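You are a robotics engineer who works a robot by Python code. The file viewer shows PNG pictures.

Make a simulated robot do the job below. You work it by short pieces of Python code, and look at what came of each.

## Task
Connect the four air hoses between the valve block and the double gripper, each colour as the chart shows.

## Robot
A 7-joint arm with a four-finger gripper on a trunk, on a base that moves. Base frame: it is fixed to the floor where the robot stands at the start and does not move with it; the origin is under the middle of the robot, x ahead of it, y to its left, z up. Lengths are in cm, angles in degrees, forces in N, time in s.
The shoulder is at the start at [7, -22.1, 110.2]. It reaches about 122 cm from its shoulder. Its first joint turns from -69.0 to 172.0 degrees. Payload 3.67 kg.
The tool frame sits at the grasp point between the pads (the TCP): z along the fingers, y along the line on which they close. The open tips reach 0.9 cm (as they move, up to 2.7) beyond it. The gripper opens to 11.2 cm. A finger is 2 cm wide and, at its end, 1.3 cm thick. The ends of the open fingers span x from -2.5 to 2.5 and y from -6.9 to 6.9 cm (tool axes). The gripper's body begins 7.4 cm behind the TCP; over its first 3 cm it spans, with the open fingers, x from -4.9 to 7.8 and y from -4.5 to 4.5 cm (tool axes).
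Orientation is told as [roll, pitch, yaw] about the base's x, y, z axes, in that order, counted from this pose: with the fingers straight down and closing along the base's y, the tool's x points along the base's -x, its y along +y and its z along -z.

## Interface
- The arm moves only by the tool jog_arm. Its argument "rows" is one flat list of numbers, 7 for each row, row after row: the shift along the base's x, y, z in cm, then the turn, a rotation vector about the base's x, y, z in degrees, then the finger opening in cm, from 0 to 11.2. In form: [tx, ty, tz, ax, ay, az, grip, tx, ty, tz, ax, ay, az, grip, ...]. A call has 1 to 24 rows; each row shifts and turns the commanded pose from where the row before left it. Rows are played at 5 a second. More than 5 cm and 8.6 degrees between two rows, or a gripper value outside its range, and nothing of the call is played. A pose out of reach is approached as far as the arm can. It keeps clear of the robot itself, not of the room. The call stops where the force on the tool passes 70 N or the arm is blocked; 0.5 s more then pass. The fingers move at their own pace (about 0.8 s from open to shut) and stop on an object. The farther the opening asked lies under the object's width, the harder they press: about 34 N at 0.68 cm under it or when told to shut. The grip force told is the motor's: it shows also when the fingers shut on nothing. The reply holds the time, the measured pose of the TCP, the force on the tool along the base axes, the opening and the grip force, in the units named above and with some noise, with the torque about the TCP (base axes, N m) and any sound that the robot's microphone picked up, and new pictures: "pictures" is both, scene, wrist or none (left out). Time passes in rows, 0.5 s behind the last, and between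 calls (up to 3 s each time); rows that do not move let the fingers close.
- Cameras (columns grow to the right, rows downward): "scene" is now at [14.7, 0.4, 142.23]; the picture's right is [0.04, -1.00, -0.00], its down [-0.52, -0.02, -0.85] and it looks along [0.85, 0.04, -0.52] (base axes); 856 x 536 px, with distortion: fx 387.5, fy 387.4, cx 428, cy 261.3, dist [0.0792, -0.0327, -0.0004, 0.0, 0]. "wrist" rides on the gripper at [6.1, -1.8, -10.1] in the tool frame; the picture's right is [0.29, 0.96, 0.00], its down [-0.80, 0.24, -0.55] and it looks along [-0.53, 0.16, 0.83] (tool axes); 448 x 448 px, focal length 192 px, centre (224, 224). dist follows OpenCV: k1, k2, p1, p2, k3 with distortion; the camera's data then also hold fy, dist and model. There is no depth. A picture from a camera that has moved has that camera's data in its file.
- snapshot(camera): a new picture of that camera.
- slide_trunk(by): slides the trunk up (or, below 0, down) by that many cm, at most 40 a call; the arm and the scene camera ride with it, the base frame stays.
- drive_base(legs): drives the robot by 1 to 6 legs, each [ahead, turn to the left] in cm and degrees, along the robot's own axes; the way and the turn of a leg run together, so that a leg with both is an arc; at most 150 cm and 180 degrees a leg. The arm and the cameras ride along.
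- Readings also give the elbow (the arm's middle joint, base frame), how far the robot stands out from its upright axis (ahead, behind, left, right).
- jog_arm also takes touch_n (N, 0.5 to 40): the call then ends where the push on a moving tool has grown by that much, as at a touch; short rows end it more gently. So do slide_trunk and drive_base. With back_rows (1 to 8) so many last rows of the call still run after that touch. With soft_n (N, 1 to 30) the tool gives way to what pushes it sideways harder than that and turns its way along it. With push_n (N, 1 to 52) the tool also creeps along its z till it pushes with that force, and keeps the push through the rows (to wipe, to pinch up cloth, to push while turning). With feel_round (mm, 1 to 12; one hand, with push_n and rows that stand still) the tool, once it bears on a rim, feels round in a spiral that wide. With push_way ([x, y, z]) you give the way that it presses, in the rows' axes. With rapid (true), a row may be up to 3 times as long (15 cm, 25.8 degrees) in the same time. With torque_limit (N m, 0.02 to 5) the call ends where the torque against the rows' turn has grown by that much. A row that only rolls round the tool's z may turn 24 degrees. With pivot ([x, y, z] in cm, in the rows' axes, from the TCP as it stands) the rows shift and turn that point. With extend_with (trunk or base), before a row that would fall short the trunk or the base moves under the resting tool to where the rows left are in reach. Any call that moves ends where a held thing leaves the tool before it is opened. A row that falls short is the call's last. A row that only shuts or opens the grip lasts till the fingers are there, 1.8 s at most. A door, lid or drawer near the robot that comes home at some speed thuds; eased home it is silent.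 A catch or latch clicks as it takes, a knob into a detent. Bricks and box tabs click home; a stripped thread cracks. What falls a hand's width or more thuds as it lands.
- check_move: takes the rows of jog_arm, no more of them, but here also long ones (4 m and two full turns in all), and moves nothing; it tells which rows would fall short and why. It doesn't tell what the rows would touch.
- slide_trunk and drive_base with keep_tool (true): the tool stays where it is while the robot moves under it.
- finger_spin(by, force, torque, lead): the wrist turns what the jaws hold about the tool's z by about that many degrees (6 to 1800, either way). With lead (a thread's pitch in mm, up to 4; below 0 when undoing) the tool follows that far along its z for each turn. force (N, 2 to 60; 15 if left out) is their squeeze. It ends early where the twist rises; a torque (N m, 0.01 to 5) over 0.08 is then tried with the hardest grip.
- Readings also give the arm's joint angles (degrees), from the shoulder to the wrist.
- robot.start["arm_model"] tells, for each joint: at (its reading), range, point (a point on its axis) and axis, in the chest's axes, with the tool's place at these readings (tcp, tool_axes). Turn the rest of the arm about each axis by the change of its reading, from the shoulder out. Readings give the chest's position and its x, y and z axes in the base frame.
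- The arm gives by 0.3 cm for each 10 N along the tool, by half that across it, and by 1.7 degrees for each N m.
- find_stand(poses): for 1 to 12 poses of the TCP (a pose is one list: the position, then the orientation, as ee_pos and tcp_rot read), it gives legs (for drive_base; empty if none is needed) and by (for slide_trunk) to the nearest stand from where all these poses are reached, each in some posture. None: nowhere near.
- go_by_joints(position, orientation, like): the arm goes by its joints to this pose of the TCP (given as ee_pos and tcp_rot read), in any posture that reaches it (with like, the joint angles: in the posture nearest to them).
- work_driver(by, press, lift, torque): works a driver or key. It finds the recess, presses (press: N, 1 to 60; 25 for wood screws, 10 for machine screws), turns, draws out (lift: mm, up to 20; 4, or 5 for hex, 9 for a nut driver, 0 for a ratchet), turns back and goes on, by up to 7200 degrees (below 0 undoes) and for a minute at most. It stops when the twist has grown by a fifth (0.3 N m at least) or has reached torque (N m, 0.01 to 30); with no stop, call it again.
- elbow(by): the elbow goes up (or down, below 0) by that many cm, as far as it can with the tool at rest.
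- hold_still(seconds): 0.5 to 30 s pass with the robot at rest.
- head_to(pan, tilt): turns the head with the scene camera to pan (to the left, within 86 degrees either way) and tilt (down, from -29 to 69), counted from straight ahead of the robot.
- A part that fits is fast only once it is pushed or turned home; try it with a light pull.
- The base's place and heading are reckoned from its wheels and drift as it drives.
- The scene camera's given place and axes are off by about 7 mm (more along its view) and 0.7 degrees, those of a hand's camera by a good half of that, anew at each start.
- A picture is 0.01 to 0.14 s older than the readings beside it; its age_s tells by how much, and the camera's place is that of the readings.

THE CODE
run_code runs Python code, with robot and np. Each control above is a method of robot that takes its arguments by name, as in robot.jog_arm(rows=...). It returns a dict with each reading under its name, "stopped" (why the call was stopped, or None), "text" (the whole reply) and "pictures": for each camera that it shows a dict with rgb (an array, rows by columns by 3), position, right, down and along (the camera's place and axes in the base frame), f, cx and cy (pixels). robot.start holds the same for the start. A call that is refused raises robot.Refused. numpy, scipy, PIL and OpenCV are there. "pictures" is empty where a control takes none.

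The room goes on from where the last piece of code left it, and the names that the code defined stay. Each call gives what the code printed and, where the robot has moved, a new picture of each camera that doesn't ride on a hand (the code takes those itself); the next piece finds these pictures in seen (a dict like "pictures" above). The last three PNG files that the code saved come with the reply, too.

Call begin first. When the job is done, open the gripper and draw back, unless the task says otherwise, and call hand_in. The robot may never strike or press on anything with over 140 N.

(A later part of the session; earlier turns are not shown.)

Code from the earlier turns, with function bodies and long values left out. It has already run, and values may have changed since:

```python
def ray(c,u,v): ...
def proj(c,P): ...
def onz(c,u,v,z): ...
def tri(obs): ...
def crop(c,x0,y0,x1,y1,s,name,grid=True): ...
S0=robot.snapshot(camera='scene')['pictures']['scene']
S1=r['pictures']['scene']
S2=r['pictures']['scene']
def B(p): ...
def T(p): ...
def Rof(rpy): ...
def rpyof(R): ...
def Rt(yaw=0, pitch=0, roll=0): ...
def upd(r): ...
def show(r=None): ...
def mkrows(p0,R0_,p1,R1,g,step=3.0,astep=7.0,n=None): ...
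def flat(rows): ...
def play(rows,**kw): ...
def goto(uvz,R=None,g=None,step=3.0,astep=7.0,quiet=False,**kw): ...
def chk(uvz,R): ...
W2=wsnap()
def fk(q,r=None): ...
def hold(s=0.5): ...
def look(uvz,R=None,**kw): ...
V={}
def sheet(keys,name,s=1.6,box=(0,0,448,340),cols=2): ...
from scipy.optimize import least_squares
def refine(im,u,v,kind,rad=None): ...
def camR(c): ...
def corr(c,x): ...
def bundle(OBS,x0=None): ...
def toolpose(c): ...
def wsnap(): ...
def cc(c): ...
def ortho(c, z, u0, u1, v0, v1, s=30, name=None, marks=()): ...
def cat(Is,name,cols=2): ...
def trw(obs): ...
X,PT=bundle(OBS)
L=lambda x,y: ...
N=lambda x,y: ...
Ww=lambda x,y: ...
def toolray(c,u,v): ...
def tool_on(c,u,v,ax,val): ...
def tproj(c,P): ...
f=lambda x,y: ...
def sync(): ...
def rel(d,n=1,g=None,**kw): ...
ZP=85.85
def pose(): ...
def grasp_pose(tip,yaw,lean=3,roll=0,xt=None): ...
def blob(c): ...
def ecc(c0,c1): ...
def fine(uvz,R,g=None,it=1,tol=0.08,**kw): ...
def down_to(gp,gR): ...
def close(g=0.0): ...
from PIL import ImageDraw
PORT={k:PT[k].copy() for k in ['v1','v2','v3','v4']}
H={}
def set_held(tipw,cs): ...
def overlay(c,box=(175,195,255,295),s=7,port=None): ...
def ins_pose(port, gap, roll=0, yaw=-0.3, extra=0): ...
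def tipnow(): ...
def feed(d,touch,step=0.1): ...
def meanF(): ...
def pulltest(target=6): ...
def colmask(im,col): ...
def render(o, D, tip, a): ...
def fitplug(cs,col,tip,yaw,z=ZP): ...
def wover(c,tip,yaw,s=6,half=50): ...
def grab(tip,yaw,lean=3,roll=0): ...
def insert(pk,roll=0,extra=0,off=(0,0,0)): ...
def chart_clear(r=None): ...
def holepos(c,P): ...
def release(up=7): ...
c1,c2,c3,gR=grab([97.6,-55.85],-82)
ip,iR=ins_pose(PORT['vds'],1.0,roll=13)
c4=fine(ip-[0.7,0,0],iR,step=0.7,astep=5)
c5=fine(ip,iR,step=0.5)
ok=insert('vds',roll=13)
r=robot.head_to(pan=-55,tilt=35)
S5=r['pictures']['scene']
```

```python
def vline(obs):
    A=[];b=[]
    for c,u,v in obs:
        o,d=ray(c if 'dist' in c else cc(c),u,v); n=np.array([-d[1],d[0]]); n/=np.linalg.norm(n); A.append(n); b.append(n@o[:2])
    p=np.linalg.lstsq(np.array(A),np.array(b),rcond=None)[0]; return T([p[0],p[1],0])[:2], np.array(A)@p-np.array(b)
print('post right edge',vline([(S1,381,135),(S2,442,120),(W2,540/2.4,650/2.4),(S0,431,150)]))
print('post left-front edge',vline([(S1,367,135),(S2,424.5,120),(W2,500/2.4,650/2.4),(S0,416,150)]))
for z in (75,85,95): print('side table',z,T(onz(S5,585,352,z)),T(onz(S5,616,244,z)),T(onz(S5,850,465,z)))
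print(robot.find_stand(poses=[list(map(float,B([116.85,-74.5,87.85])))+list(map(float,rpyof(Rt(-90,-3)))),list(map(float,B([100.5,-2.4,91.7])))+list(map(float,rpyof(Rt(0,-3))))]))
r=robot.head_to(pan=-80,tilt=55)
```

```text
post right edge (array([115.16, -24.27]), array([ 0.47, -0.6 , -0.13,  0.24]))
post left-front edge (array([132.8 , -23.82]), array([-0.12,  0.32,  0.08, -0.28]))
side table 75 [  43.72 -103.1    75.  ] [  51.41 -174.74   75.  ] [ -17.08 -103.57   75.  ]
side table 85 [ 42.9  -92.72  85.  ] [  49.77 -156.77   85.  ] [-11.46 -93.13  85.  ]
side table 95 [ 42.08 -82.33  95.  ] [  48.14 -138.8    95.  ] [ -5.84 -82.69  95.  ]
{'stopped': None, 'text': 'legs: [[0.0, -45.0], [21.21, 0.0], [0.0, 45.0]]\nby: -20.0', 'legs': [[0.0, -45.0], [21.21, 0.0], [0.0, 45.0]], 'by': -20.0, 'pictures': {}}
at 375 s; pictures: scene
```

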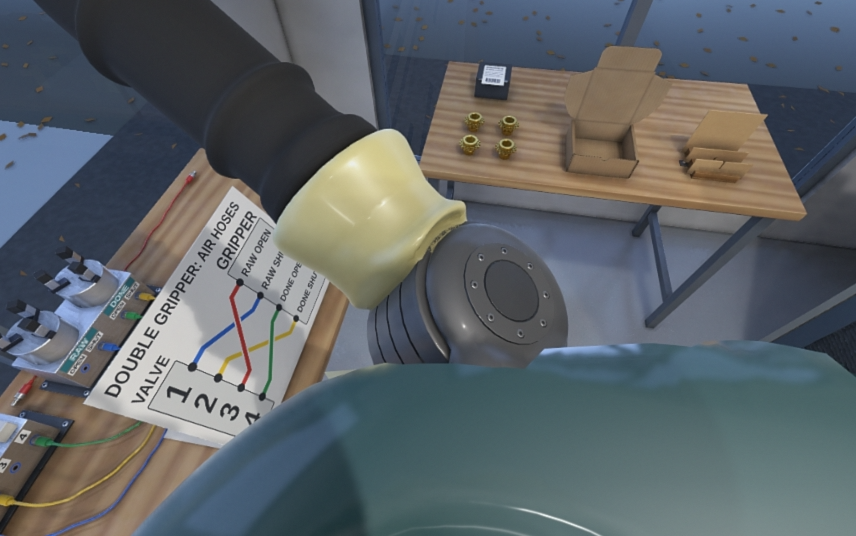

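```python
robot.head_to(pan=-15,tilt=52)
V['x']=look([105,8,120],Rt(-45,-25),step=4)
goto([100,-25,122],Rt(0,-10),step=4,quiet=True)
V['y']=look([104,-55,122],Rt(45,-25),step=4)
sheet('xy','a.png',s=1.8)
```

```text
t 381.0 uvz [104.75   7.93 120.25] rpy [  0.1 -24.9 -45.1] F [-1.41  0.55  0.3 ] Tq [-0.   -0.01 -0.03] w 11.2 g 0.2 stop None q [132.7, -5.8, 34.1, 93.2, -60.8, -53.1, 114.5] elb [ 72.2  -12.25 170.64] {}
clear 26.7
t 387.5 uvz [103.92 -54.64 122.04] rpy [  0.4 -25.1  45.2] F [-0.9   0.94  0.4 ] Tq [0.01 0.02 0.  ] w 11.2 g 0.1 stop None q [132.7, 67.8, 37.6, 87.8, -58.3, -59.0, -39.9] elb [ 49.93 -66.6  150.57] {}
clear 19.8
at 387 s; pictures: scene, a.png
```

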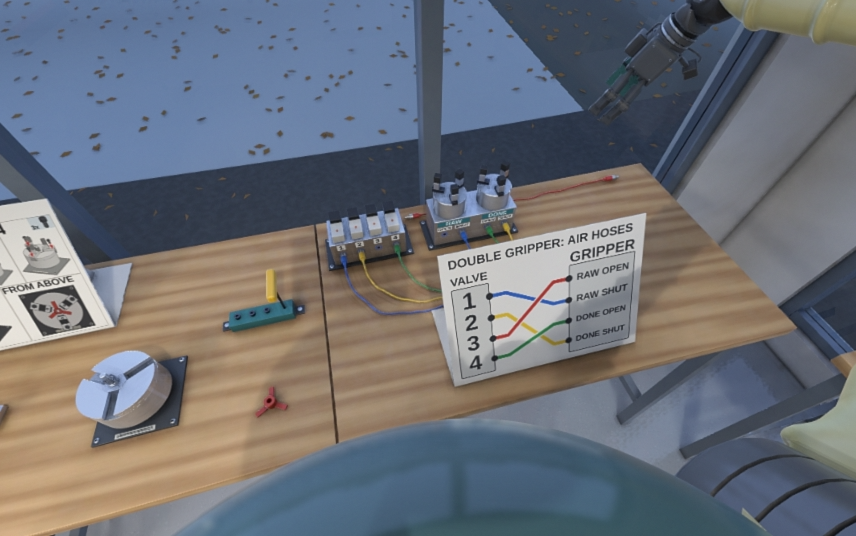

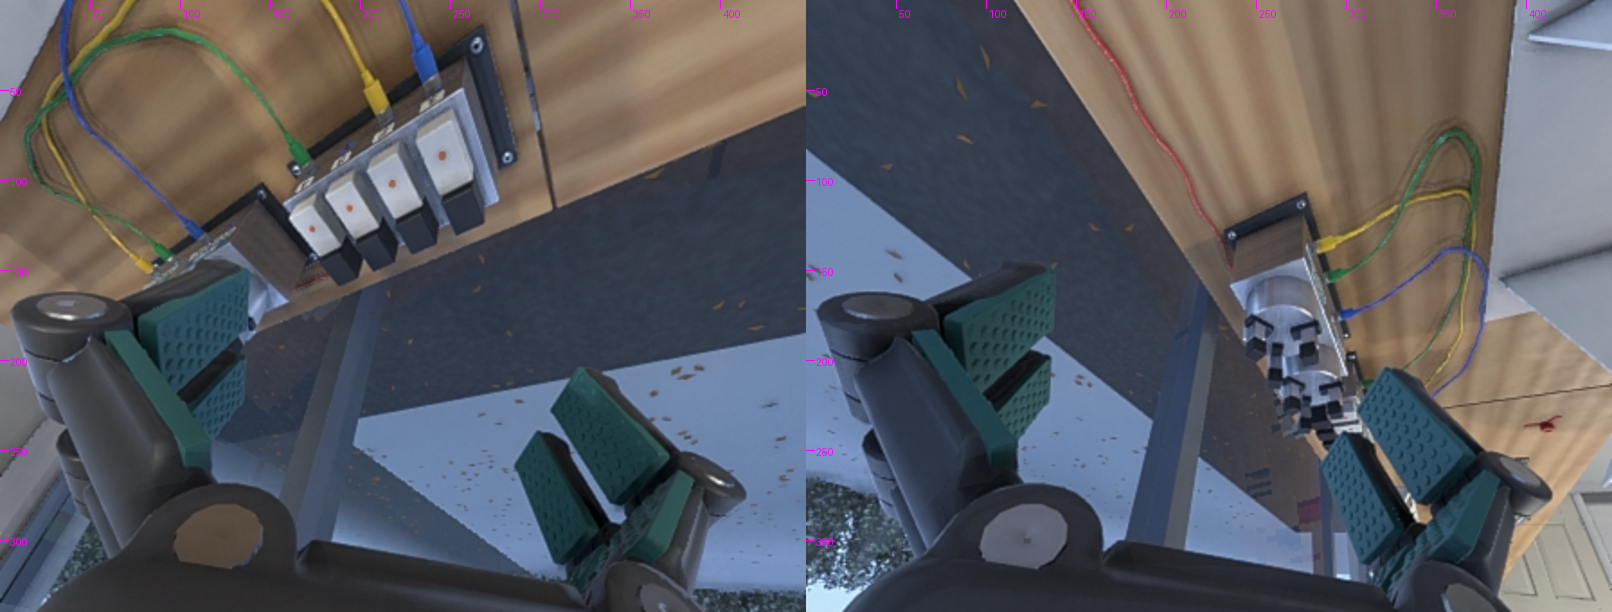

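```python
print('front right',vline([(V['x'],297/1.8,250),(V['y'],(1176-806)/1.8,250),(S2,442,120)]))
print('front left',vline([(V['x'],315/1.8,250),(V['y'],(1198-806)/1.8,250),(S2,424.5,120)]))
```

```text
front right (array([128.04, -26.64]), array([-1.  , -0.58,  1.04]))
front left (array([127.39, -21.84]), array([-0.83, -0.48,  0.86]))
at 387 s; pictures: none, as the robot has not moved
```

```python
goto([90,-30,132],Rt(0),step=4,quiet=True)
goto([72,-8,138],Rt(0),step=4)
r=upd(robot.drive_base(legs=[[0,-85],[22,0],[0,85]])); print(r['text']); show()
print(T(list(r['robot x, y, heading'][:2])+[0]))
```

```text
t 393.1 uvz [ 71.96  -8.   137.74] rpy [-0.2  0.2 -0.1] F [ 0.44 -0.31  0.3 ] Tq [ 0.03  0.01 -0.02] w 11.2 g 0.0 stop None q [156.8, 36.2, 47.8, 132.9, -45.8, -66.6, 66.3] elb [ 51.9  -47.81 176.98] {}
clock: 402.1
ee_pos: [79.15, -12.02, 137.95]
tcp_rot: [-0.4, 0.0, 13.4]
force: [0.6, 0.1, 0.2]
ft_torque: [0.01, 0.0, 0.0]
gripper_width: 11.2
grasp_force: 0.0
joint angles: [157.0, 36.2, 47.6, 132.9, -45.7, -66.5, 66.2]
elbow: [68.42, -55.37, 177.57]
trunk travel left (down, up): [-82.8, 1.2]
robot x, y, heading: [31.63, -11.81, 12.9]
stands out: [52.5, 28.0, 30.0, 60.3]
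chest position: [31.42, -12.2, 138.03]
chest axes: [[0.9743, 0.2251, 0.0001], [-0.2251, 0.9743, 0.0008], [0.0001, -0.0008, 1.0]]
head pan, tilt: [-15.0, 52.0]
t 402.1 uvz [ 73.94 -30.68 137.95] rpy [-0.4  0.  -0.5] F [ 0.61 -0.05  0.2 ] Tq [ 0.01 -0.    0.  ] w 11.2 g 0.0 stop None q [157.0, 36.2, 47.6, 132.9, -45.7, -66.5, 66.2] elb [ 53.11 -70.18 177.57] {}
[ 27.87 -19.06   0.  ]
at 402 s; pictures: scene
```

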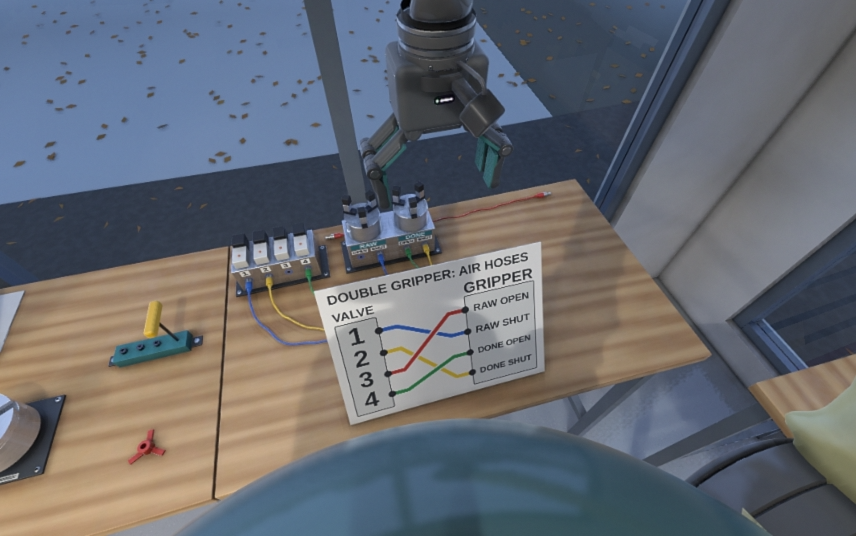

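```python
goto([95,-14,122],Rt(0),step=4)
V['A']=look([96,-13,104],Rt(0,-5),step=3)
V['B']=look([96,-3,101],Rt(0,-5),step=3)
V['C']=look([96,-22,102],Rt(0,-5),step=3)
V['D']=look([96,-36,104],Rt(0,-5),step=3)
def marks(c,pts,s=1.8):
    I=crop(c,0,0,448,340,s,None); D=ImageDraw.Draw(I)
    for n,p in pts.items():
        x,y=(proj(cc(c),B(p))[0]+.5)*s; D.ellipse([x-2,y-2,x+2,y+2],fill=(255,0,0)); D.text((x+4,y-12),n,fill=(255,255,0))
    return I
KN={k:PT[k] for k in ['sFL','sFR','sgFL','sgFR','sBR','sgBL','o3','o4','o2']}; KN.update(v3=PORT['v3'],vro=PORT['vro'])
cat([marks(V[k],KN) for k in 'ABCD'],'a.png')
```

```text
t 404.1 uvz [ 95.   -14.03 122.05] rpy [-0.1  0.6 -0.3] F [0.92 0.39 0.3 ] Tq [-0.03 -0.    0.  ] w 11.2 g 0.1 stop None q [130.3, 11.2, 47.5, 104.3, -51.2, -55.9, 64.3] elb [ 74.95 -49.53 169.6 ] {}
t 406.5 uvz [ 96.09 -12.92 103.99] rpy [ 0.3 -5.5  0.3] F [ 0.1  -0.02  0.8 ] Tq [ 0.    0.02 -0.02] w 11.2 g 0.0 stop None q [121.2, 1.4, 36.8, 104.3, -65.8, -36.6, 76.4] elb [ 79.91 -41.18 162.19] {}
clear 8.9
t 408.9 uvz [ 96.04  -3.09 100.87] rpy [ 0.1 -5.  -0.2] F [0.34 0.53 0.6 ] Tq [-0.05 -0.02  0.01] w 11.2 g 0.0 stop None q [116.2, -7.3, 40.0, 95.4, -63.2, -39.3, 79.1] elb [ 81.76 -33.37 158.27] {}
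clear 11.3
t 412.0 uvz [ 95.95 -22.16 101.82] rpy [ 0.3 -4.7 -0.2] F [-0.97 -0.17 -0.2 ] Tq [-0.01  0.01  0.  ] w 11.2 g 0.0 stop None q [121.5, 8.0, 31.2, 108.6, -69.6, -33.1, 73.8] elb [ 80.12 -47.78 162.44] {}
clear 8.7
t 414.1 uvz [ 95.88 -35.94 104.03] rpy [-0.1 -5.1 -0. ] F [-0.99  0.14  0.2 ] Tq [-0.01 -0.02  0.  ] w 11.2 g 0.0 stop None q [126.3, 20.1, 24.5, 113.6, -72.5, -32.9, 64.9] elb [ 75.88 -58.5  164.24] {}
clear 8.8
at 414 s; pictures: scene, a.png
```

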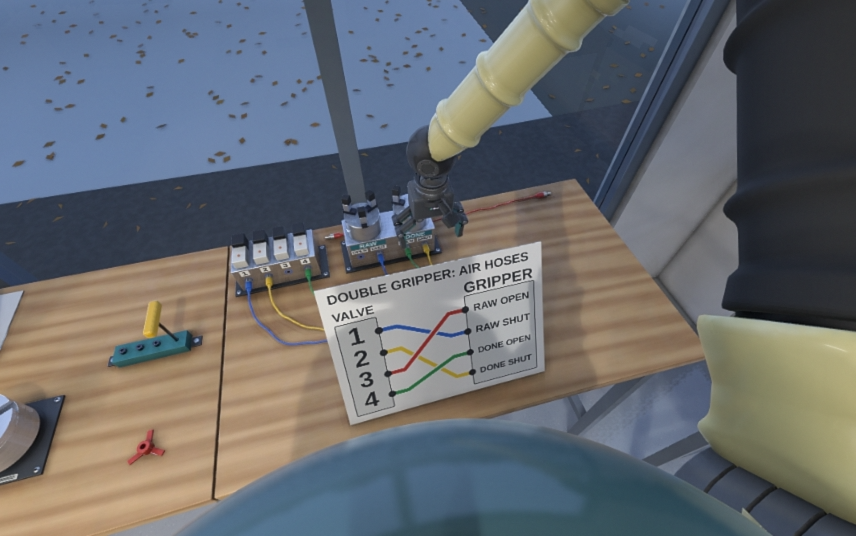

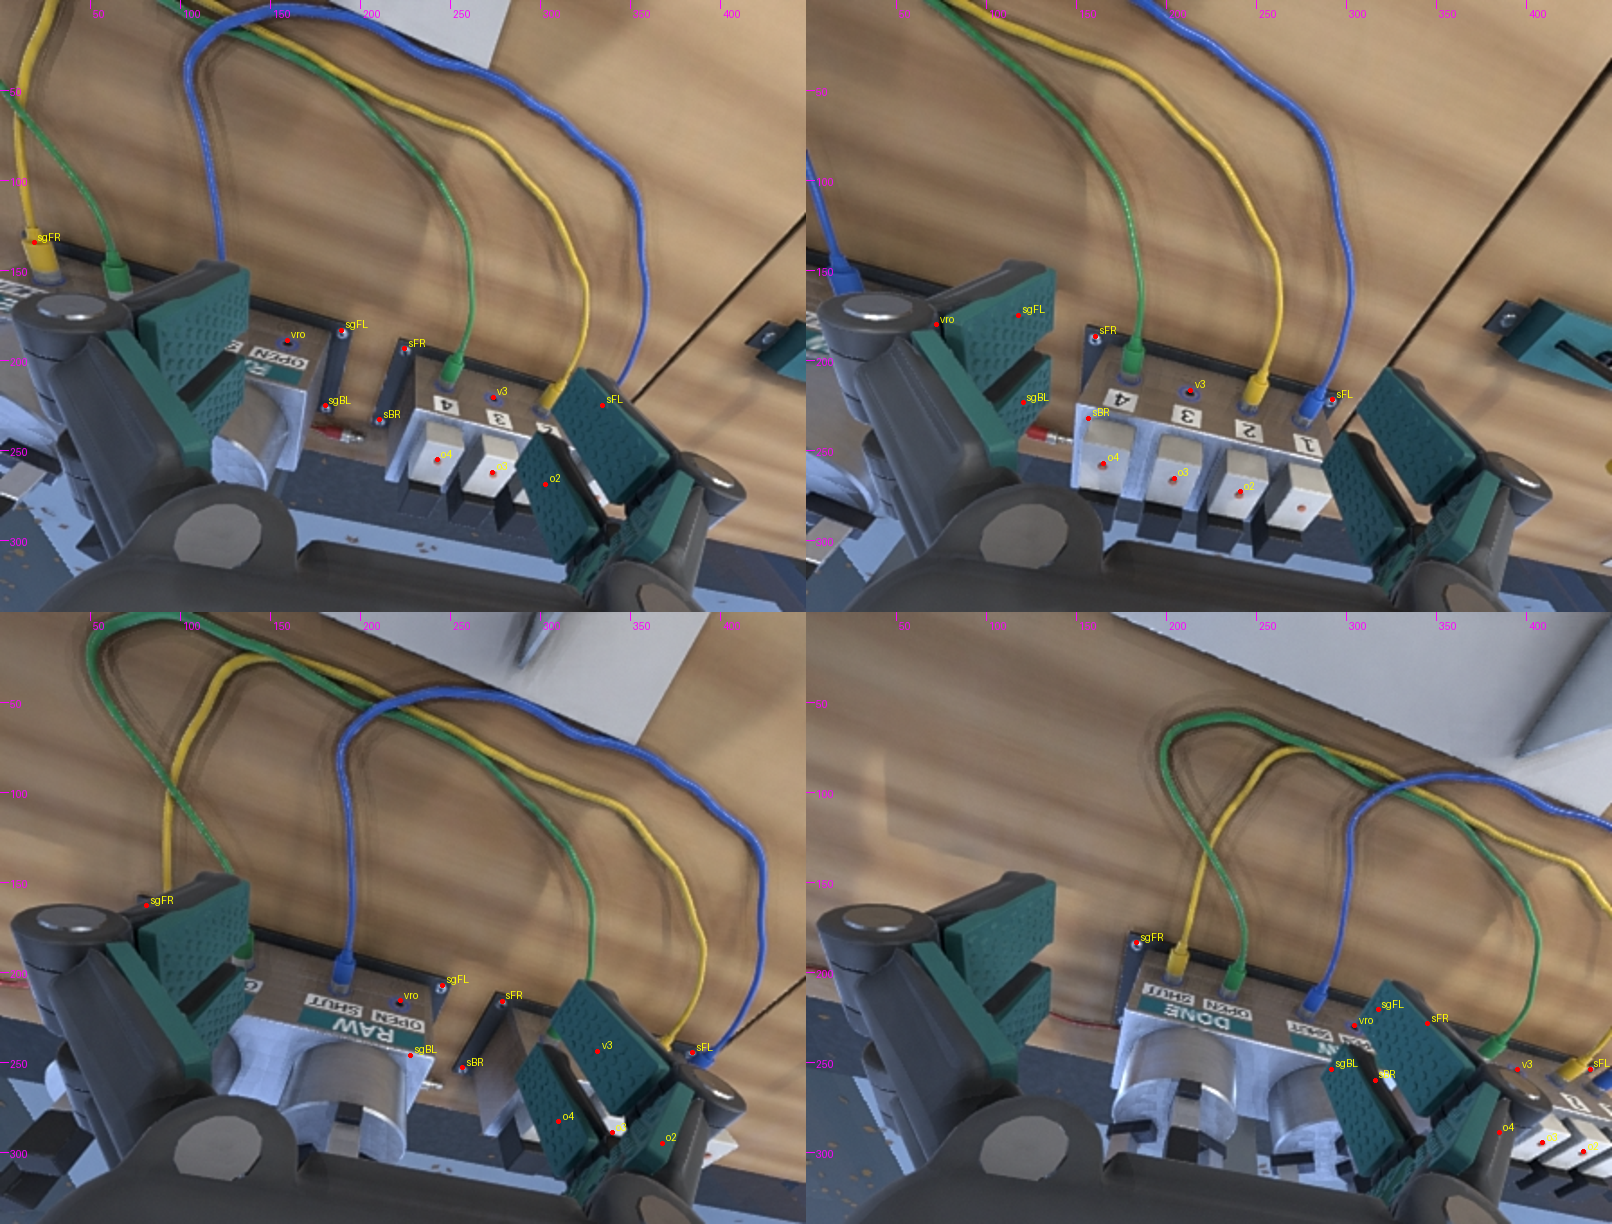

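```python
vis={'A':['vro','sgFL','sgBL','sFR','sBR','v3','o4','o3'],'B':['sFR','v3','o4','o3','o2','sFL'],'C':['vro','sgFL','sFR','sBR'],'D':['sgFR']}
O2=[]
for k,ns in vis.items():
    for n in ns:
        q=proj(cc(V[k]),B(KN[n]))[0]; O2.append((k,n,*refine(V[k]['rgb'],*q,n[0])))
def mv(p,x): return p+np.array([x[0]-np.radians(x[2])*(p[1]+12),x[1],x[3]])
sol=least_squares(lambda x:np.r_[np.ravel([proj(cc(V[k]),B(mv(KN[n],x)))[0]-[u,v] for k,n,u,v in O2]),x[3]*10],np.zeros(4),loss='soft_l1')
print(sol.x,np.sqrt(np.mean(sol.fun**2)))
PORT0={k:v.copy() for k,v in PORT.items()}
for k in ('v3','vro'): PORT[k]=mv(PORT0[k],sol.x); print(k,PORT[k])
tip,yaw,e=fitplug([V['v']],'red',[116.85,-79.9],-90); print(tip,yaw,e)
gp,gR=grasp_pose(tip,yaw); print(gp)
goto([98,-50,110],Rt(-30),g=2.8,step=3); print(chart_clear(),chk(gp,gR))
goto(gp+[-3,0,16],gR,step=3); print(chart_clear())
goto(gp+[0,0,9],gR,step=3); print(chart_clear())
c=fine(gp+[0,0,4.0],gR,step=2)
t2,y2,e=fitplug([c],'red',tip,yaw); print(t2,y2,e)
cat([wover(c,t2,y2),crop(c,50,0,390,340,600/340,None)],'a.png',cols=2)
```

```text
[0.24 0.05 0.02 0.07] 0.7044440857295088
v3 [104.71  -2.36  89.79]
vro [104.7  -20.13  89.69]
[116.37 -79.45  85.85] -94.08775906384415 0.02704313366761235
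[116.77 -73.91  87.85]
t 415.9 uvz [ 98.26 -49.93 109.8 ] rpy [  0.3   0.  -29.8] F [-0.15  0.24 -1.  ] Tq [-0.01  0.01 -0.06] w 2.78 g 0.0 stop None q [132.4, 32.6, 19.6, 108.3, -58.7, -43.4, 68.3] elb [ 69.19 -69.22 165.51] {}
12.0 every row is in reach
t 419.1 uvz [113.64 -74.11 104.08] rpy [ -0.3  -3.1 -93.6] F [-0.65 -0.56  0.4 ] Tq [ 0.02  0.01 -0.01] w 2.78 g 0.0 stop None q [116.1, 33.4, 14.2, 69.7, -40.0, -51.1, 95.3] elb [ 74.78 -70.05 154.4 ] {}
30.4
t 420.4 uvz [116.67 -73.76  96.77] rpy [ -0.1  -3.1 -94.1] F [-0.15 -0.17  1.2 ] Tq [ 0.04  0.01 -0.02] w 2.78 g 0.0 stop None q [105.9, 31.2, 17.9, 59.8, -38.0, -50.7, 93.4] elb [ 78.05 -68.17 147.41] {}
26.1
at [116.83 -73.99  91.9 ] [  0.3  -3.1 -94.3] F [ 0.   -0.41 -1.1 ] w 2.78 clear 23.1 q7 92.2
[116.56 -79.66  85.85] -96.0540770212921 0.043381779740657815
at 423 s; pictures: scene, a.png
```

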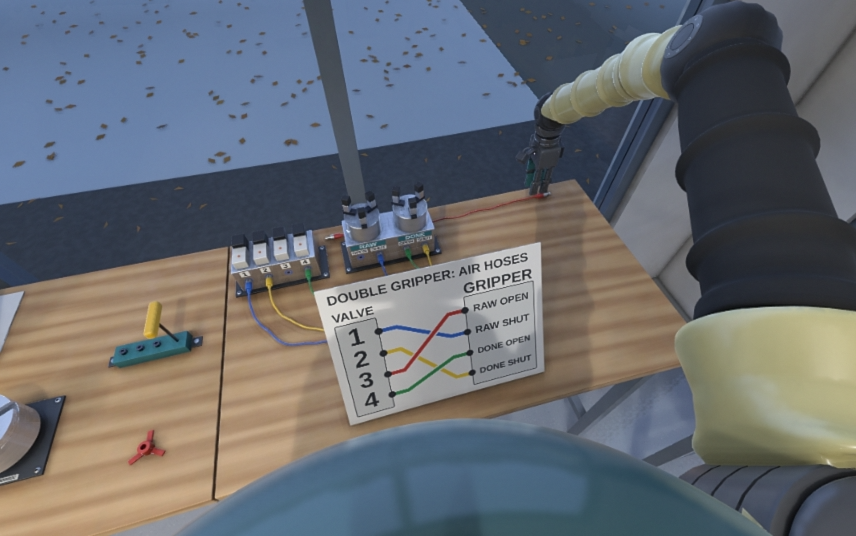

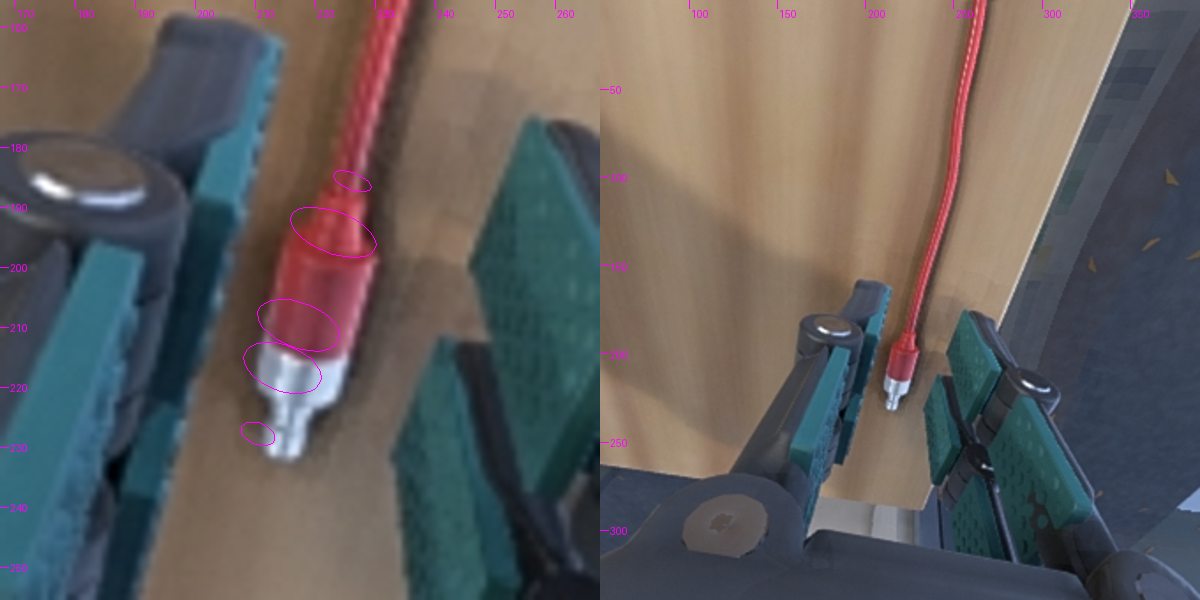

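```python
def byhand(c,p_tip,p_rear):
    a=T(onz(cc(c),*p_tip,ZP)); b=T(onz(cc(c),*p_rear,ZP)); d=a-b
    print(a,b,np.linalg.norm(d)); return a,np.degrees(np.arctan2(d[1],d[0]))
tip,yaw=byhand(c,(214.3,229.3),(225,187.5)); print(yaw)
wover(c,tip,yaw).save('a.png')
```

```text
[116.99 -79.77  85.85] [117.03 -74.79  85.85] 4.985442455237138
-90.44609354520203
at 423 s; pictures: a.png
```

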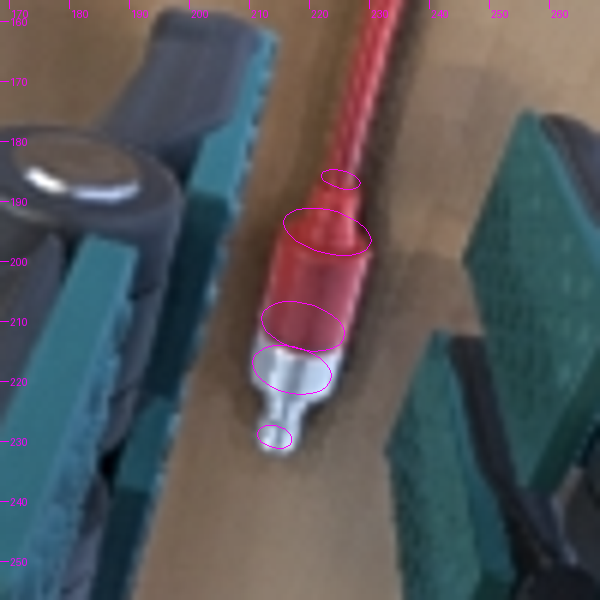

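```python
c1,c2,c3,gR=grab([117.02,-79.8],-90.4); H['tip'][1]=0.03
cR0=c3
r=goto([116,-76,112],gR,step=1.5,touch_n=4)
if not r['stopped']: r=goto([115,-76,135],gR,step=1.5,touch_n=4)
c=sync()
cat([overlay(c1),overlay(c3),overlay(c)],'a.png',cols=3)
S=robot.snapshot(camera='scene')['pictures']['scene']; crop(S,300,0,660,290,3.5,'b.png')
```

```text
at [116.97 -74.3   89.36] [ -0.01  -2.95 -90.48] F [0.41 0.83 0.1 ] w 2.78 clear 21.6 q7 87.4
down [117.07 -74.19  87.92] [ -0.08  -3.04 -90.5 ] F [ 0.53  0.07 -0.1 ]
closed [117.09 -74.24  87.8 ] [ -0.08  -2.93 -90.58] w 1.41 g 33.8 F [ 0.04 -0.09  0.3 ] Tq [ 0.03 -0.01  0.03]
tip in tool (before centring) [-5.47 -0.    2.3 ]
axis [-1.    0.    0.05]
lifted w 1.41 F [-0.33  0.06  0.  ]
t 438.3 uvz [115.96 -76.12 112.11] rpy [ -0.1  -2.9 -90.5] F [ 0.36  0.22 -0.1 ] Tq [ 0.01  0.01 -0.03] w 1.41 g 34.0 stop None q [120.3, 33.5, 14.7, 65.0, -38.2, -58.9, 88.6] elb [ 73.45 -69.95 156.71] {}
t 447.9 uvz [115.07 -75.95 134.93] rpy [ -0.1  -2.9 -90.5] F [-0.65 -0.15  0.7 ] Tq [0.01 0.05 0.  ] w 1.41 g 33.9 stop None q [134.6, 32.1, 14.5, 61.9, -36.9, -75.6, 86.6] elb [ 68.18 -68.9  165.95] {}
at 448 s; pictures: scene, a.png, b.png
```

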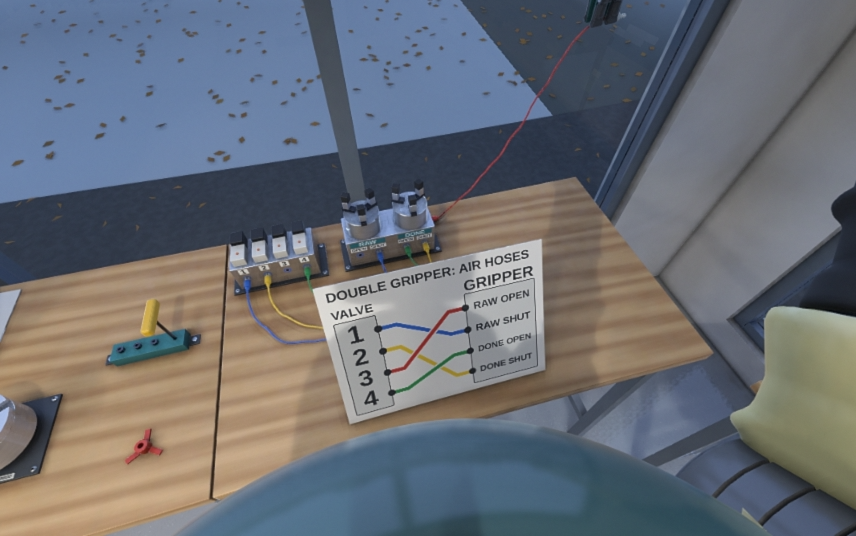

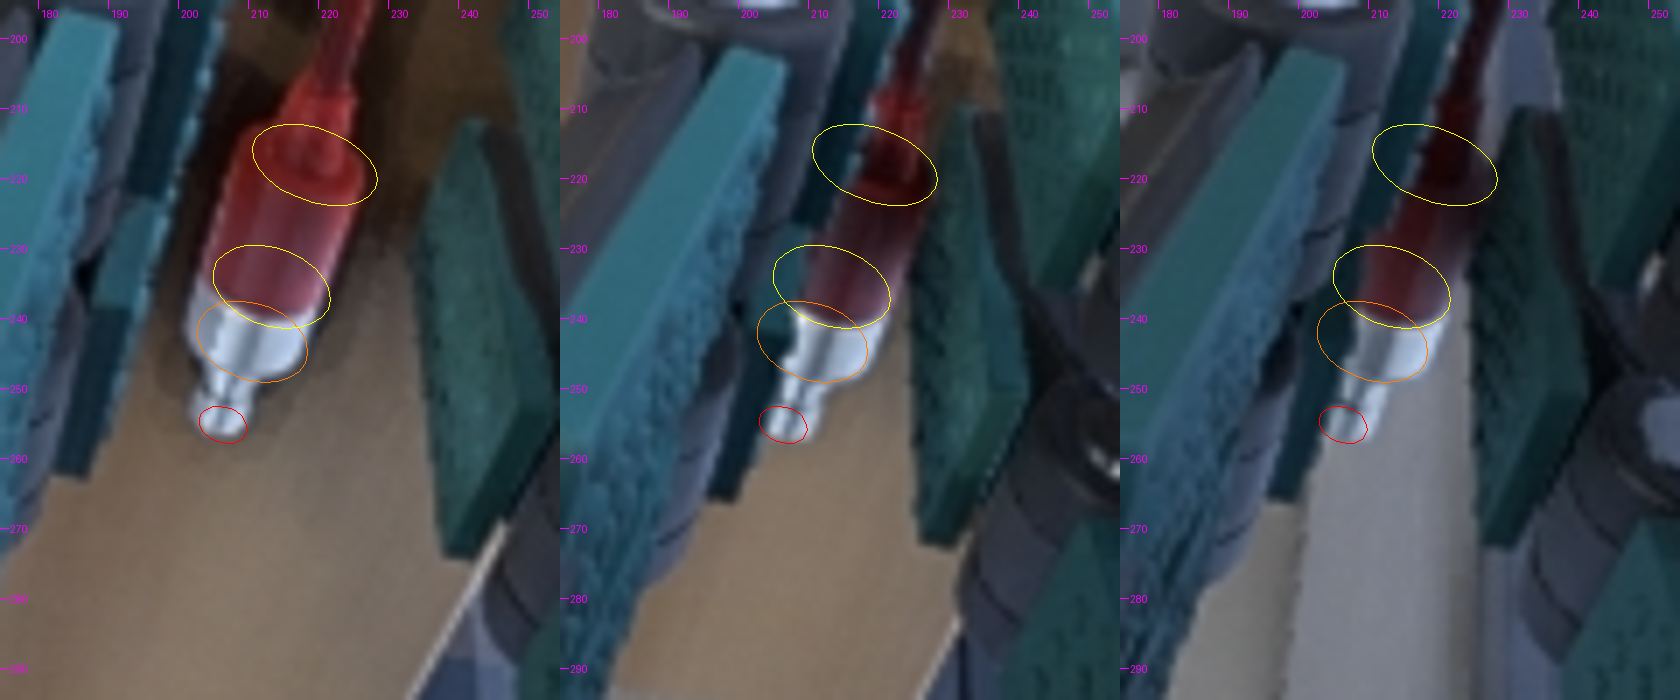

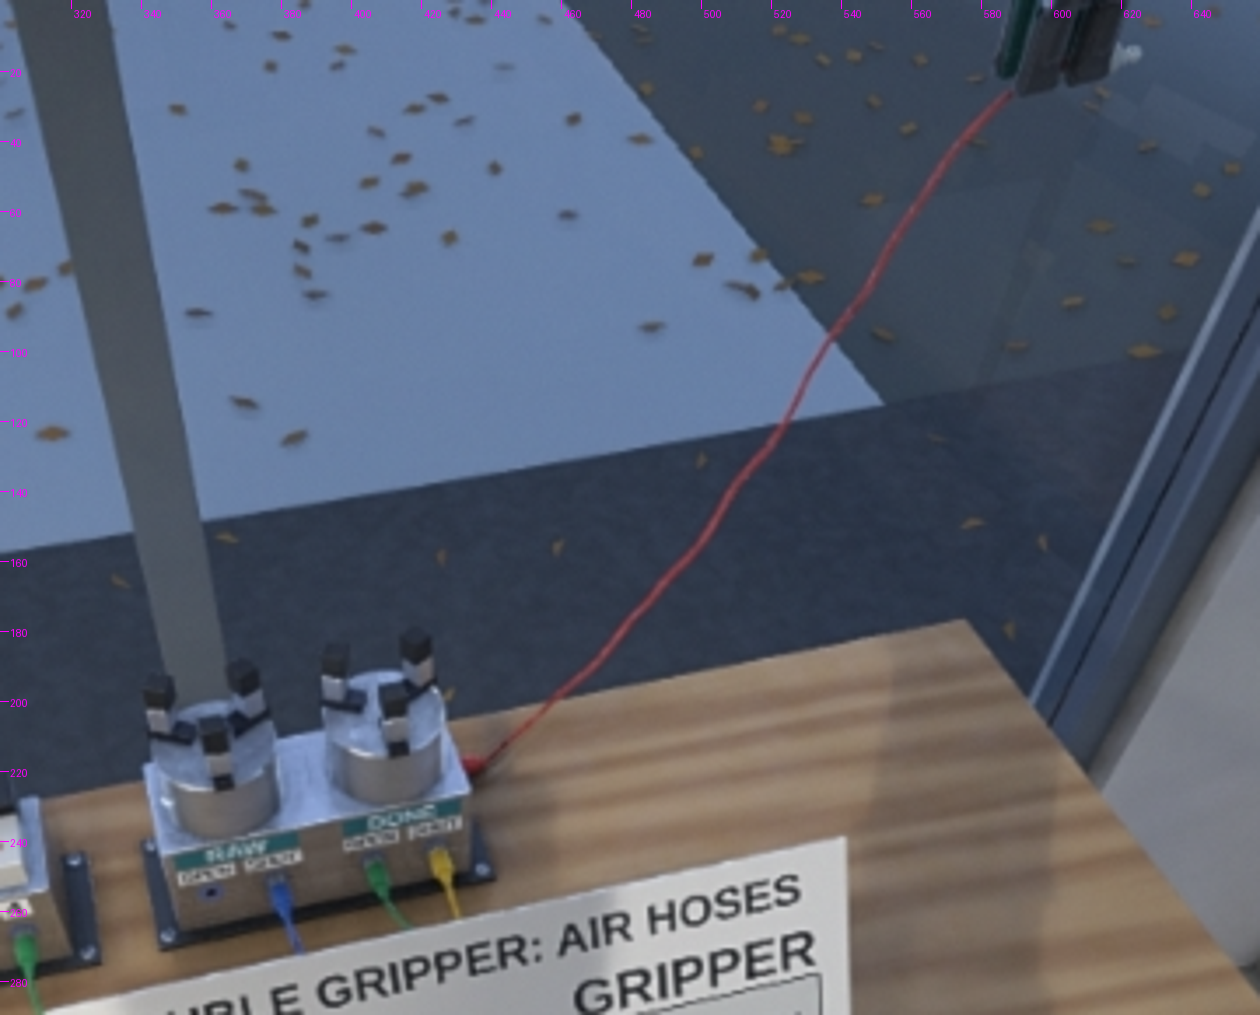

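```python
robot.head_to(pan=-25,tilt=42)
r=goto([113,-77,143],gR,step=1.0,touch_n=4)
Sa=robot.snapshot(camera='scene')['pictures']['scene']
if not r['stopped']: r=goto([104,-73,151],Rt(-50,-3),step=0.8,astep=4,touch_n=4)
Sb=robot.snapshot(camera='scene')['pictures']['scene']
cat([crop(Sa,300,0,660,360,2.2,None),crop(Sb,300,0,660,360,2.2,None)],'a.png')
```

```text
t 453.3 uvz [113.03 -77.1  142.98] rpy [  0.4  -3.1 -90. ] F [-0.37  0.61 -1.2 ] Tq [-0.    0.03  0.01] w 1.41 g 34.0 stop None q [139.7, 31.8, 13.7, 60.0, -36.4, -81.3, 84.3] elb [ 65.18 -68.56 168.73] {}
t 458.9 uvz [104.06 -72.99 151.  ] rpy [  0.   -3.2 -49.8] F [-0.    0.41  0.  ] Tq [-0.01 -0.01 -0.02] w 1.41 g 34.1 stop None q [153.9, 38.4, 19.0, 75.6, -44.8, -85.2, 54.4] elb [ 55.   -73.05 172.98] {}
at 459 s; pictures: scene, a.png
```

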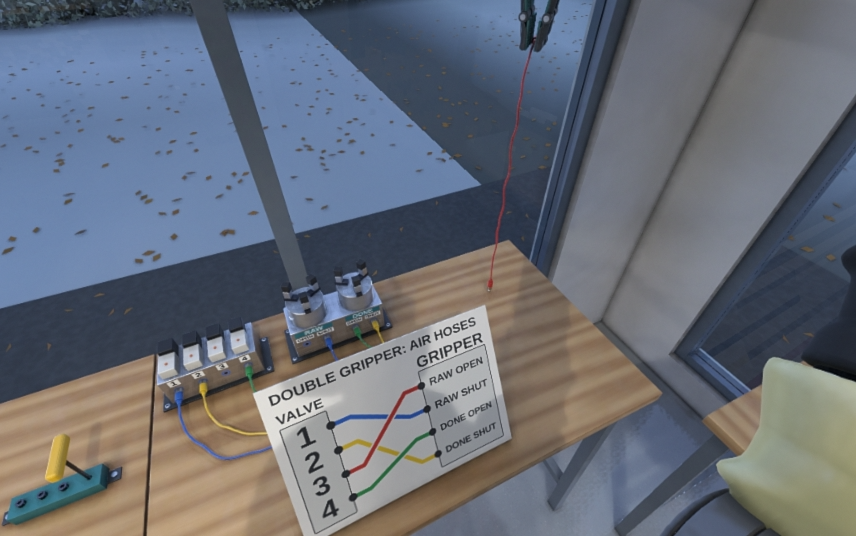

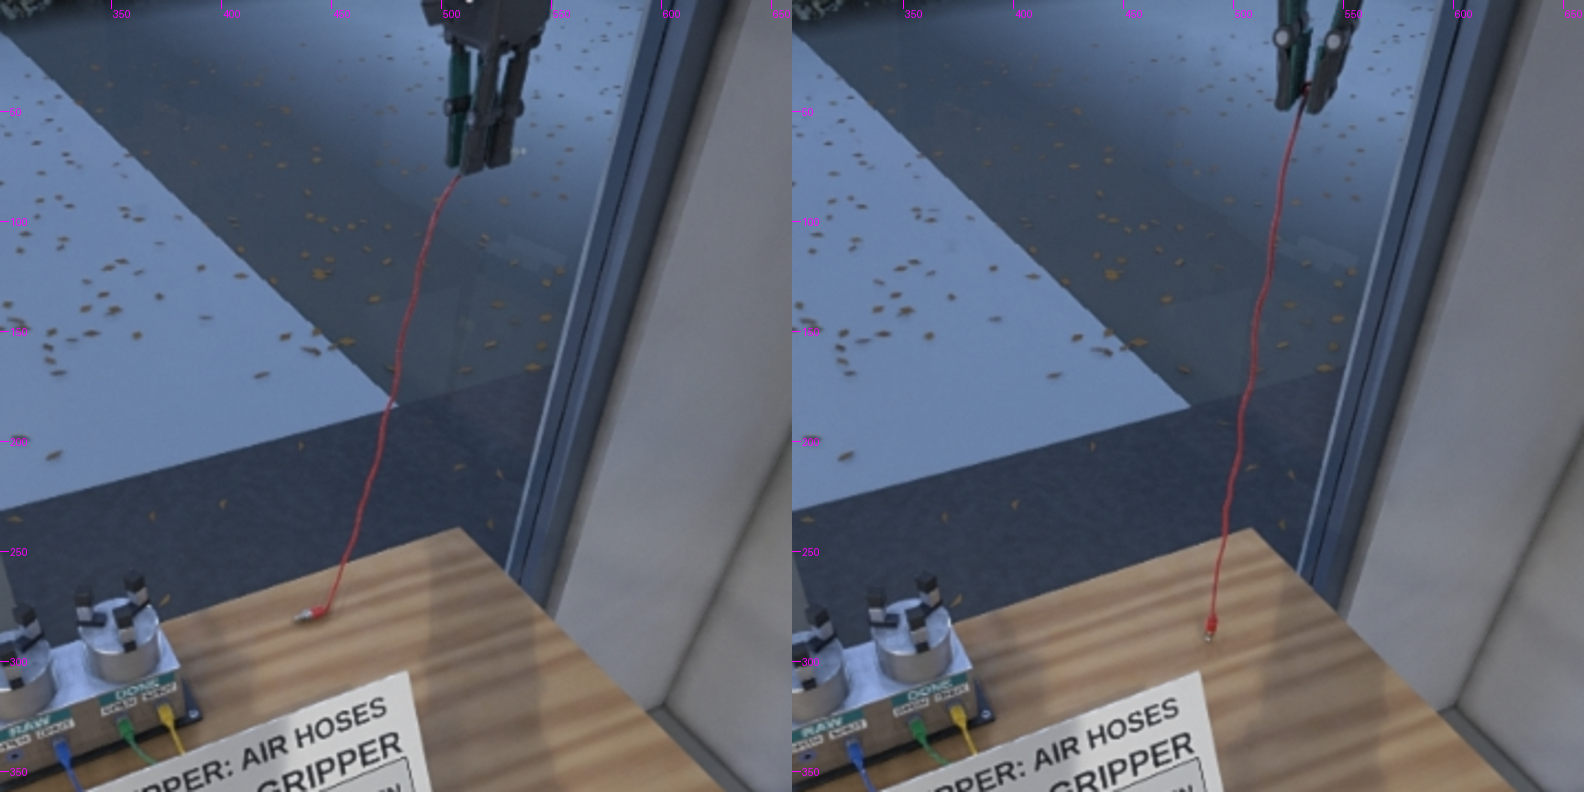

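```python
goto([104,-76,151],Rt(35,-3),step=0.6,astep=4)
hold(2)
for p in [(103.5,-68,146),(102,-54,138),(99,-40,125),(97,-28,111)]:
    r=goto(p,Rt(35,-3),step=1.2,quiet=True); print(T(r['ee_pos']),T(r['force']),chart_clear())
robot.head_to(pan=-10,tilt=52)
Sa=robot.snapshot(camera='scene')['pictures']['scene']
for p,y in [((96.5,-16,103),30),((96.5,-5,99),15)]:
    r=goto(p,Rt(y,-3),step=1.0,quiet=True); print(T(r['ee_pos']),T(r['force']),chart_clear())
c=sync()
crop(Sa,220,100,660,360,3,'a.png'); crop(c,0,0,448,330,2.5,'b.png')
```

```text
t 465.0 uvz [103.85 -76.1  151.02] rpy [-0.1 -3.  34.7] F [0.29 0.75 0.  ] Tq [-0.01  0.02 -0.02] w 1.41 g 33.9 stop None q [148.8, 47.4, 32.9, 72.2, -53.0, -92.4, -28.4] elb [ 55.23 -78.75 166.82] {}
[103.76 -67.87 146.04] [-0.27 -0.24 -0.3 ] 38.0
[101.9  -54.12 137.91] [ 0.02  0.51 -1.2 ] 28.2
[ 99.02 -39.79 125.12] [ 0.41 -0.41 -0.7 ] 17.0
[ 96.84 -27.84 111.16] [-0.9   0.53  0.3 ] 10.4
[ 96.42 -16.16 102.88] [ 0.49 -0.12 -0.6 ] 9.8
[96.68 -5.06 99.07] [ 0.6   0.78 -0.7 ] 10.8
at 488 s; pictures: scene, a.png, b.png
```

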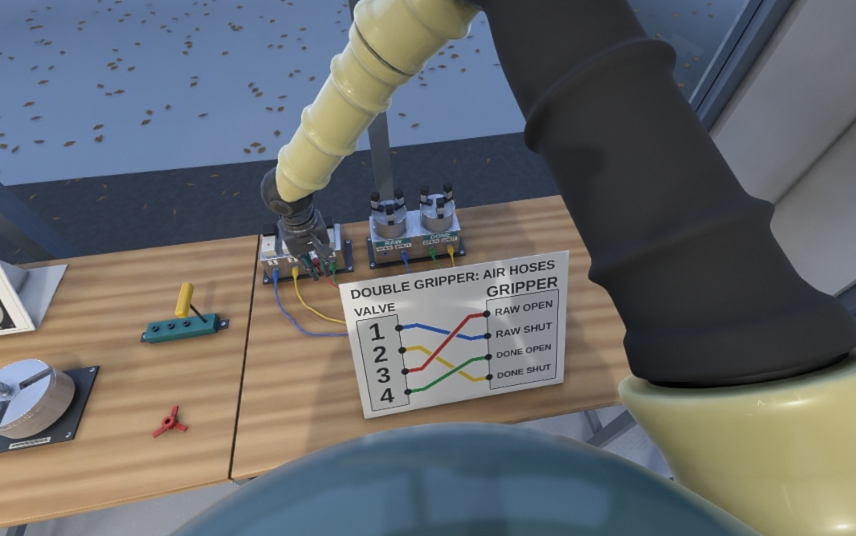

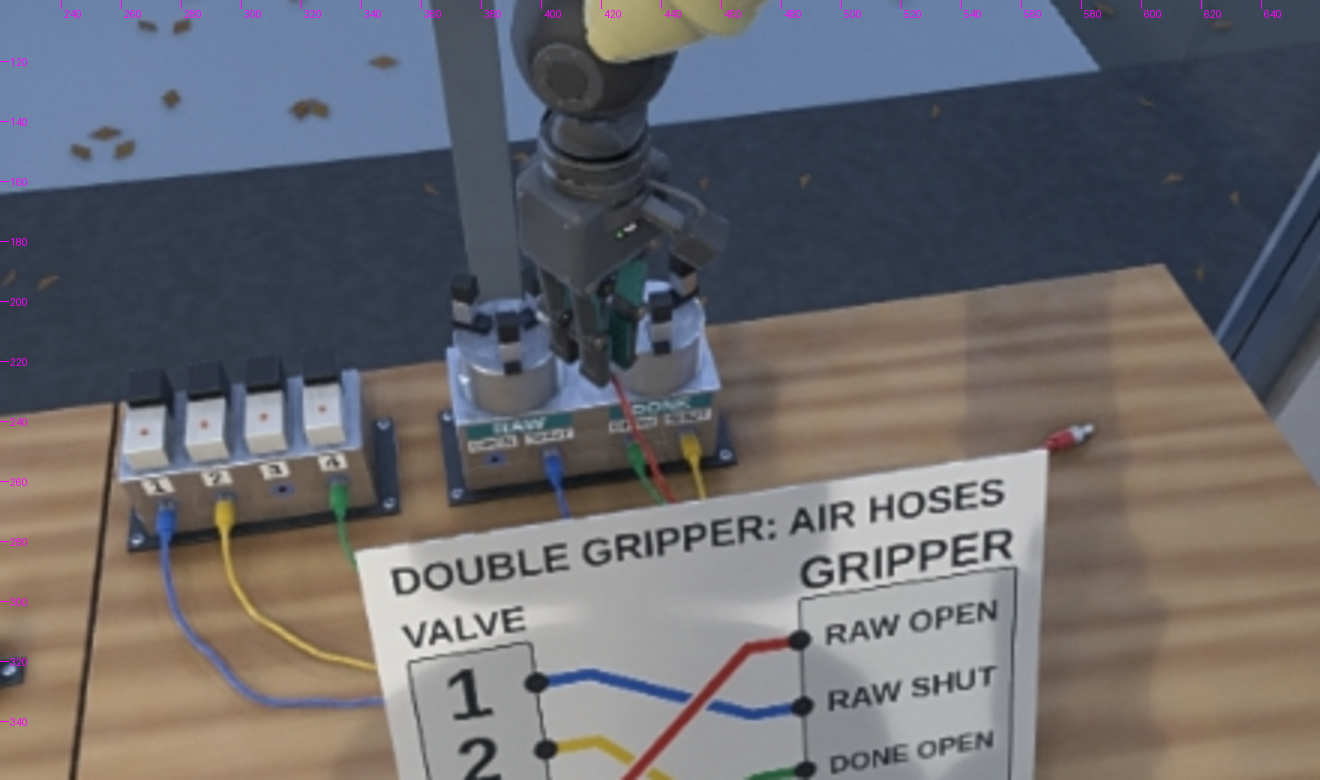

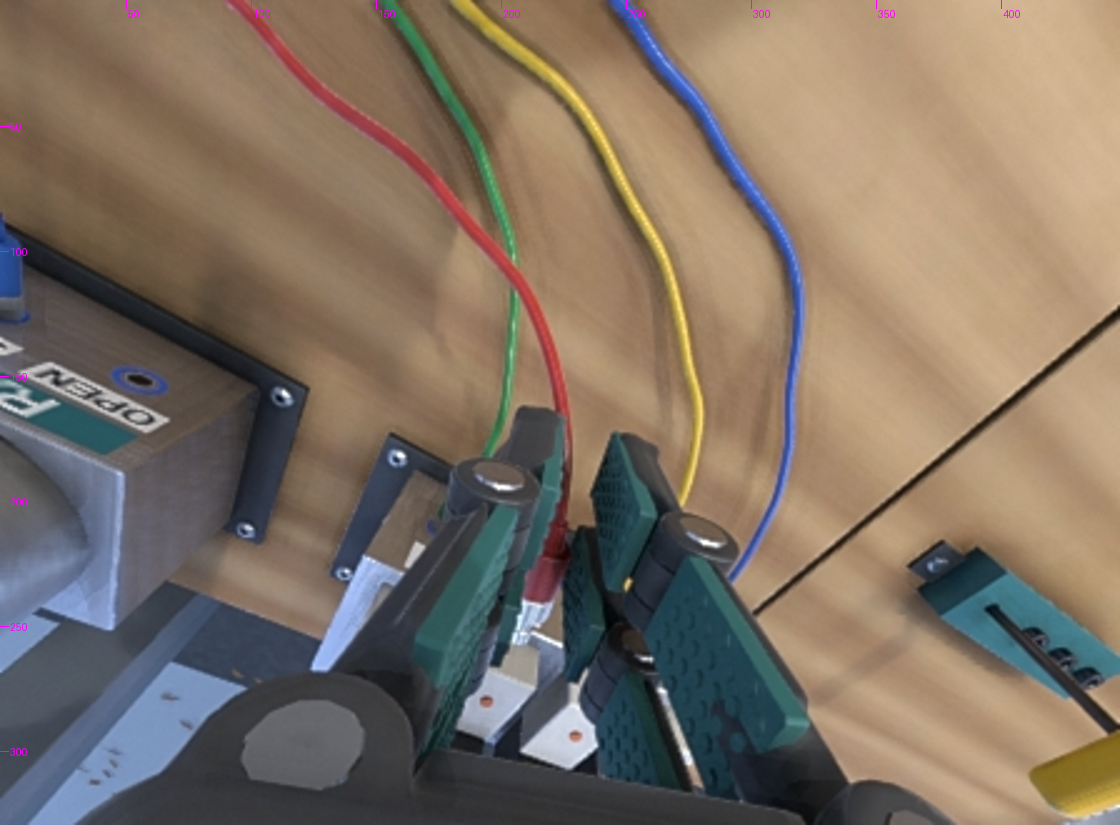

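```python
ip,iR=ins_pose(PORT['v3'],1.0); print(ip)
goto(ip+[-0.8,0,5],iR,step=1,quiet=True)
c4=fine(ip-[0.8,0,0],iR,step=0.7)
c5=fine(ip,iR,step=0.5); print(tipnow())
print([holepos(c,PORT['v3']) for c in (c4,c5)])
cat([overlay(cR0),overlay(c4,port=PORT['v3']),overlay(c5,port=PORT['v3'])],'a.png',cols=3)
crop(c5,0,0,448,330,2.5,'b.png')
```

```text
[98.12 -2.36 91.8 ]
at [97.35 -2.32 91.76] [-0.09 -3.06 -0.5 ] F [0.29 0.75 0.1 ] w 1.41 clear 11.0 q7 72.3
at [98.18 -2.48 91.83] [-0.17 -2.92  0.01] F [-0.15  0.24  0.3 ] w 1.41 clear 11.5 q7 70.8
[103.77  -2.46  89.81]
[array([104.71,  -2.3 ,  89.61]), array([104.71,  -2.31,  89.61])]
at 493 s; pictures: scene, a.png, b.png
```

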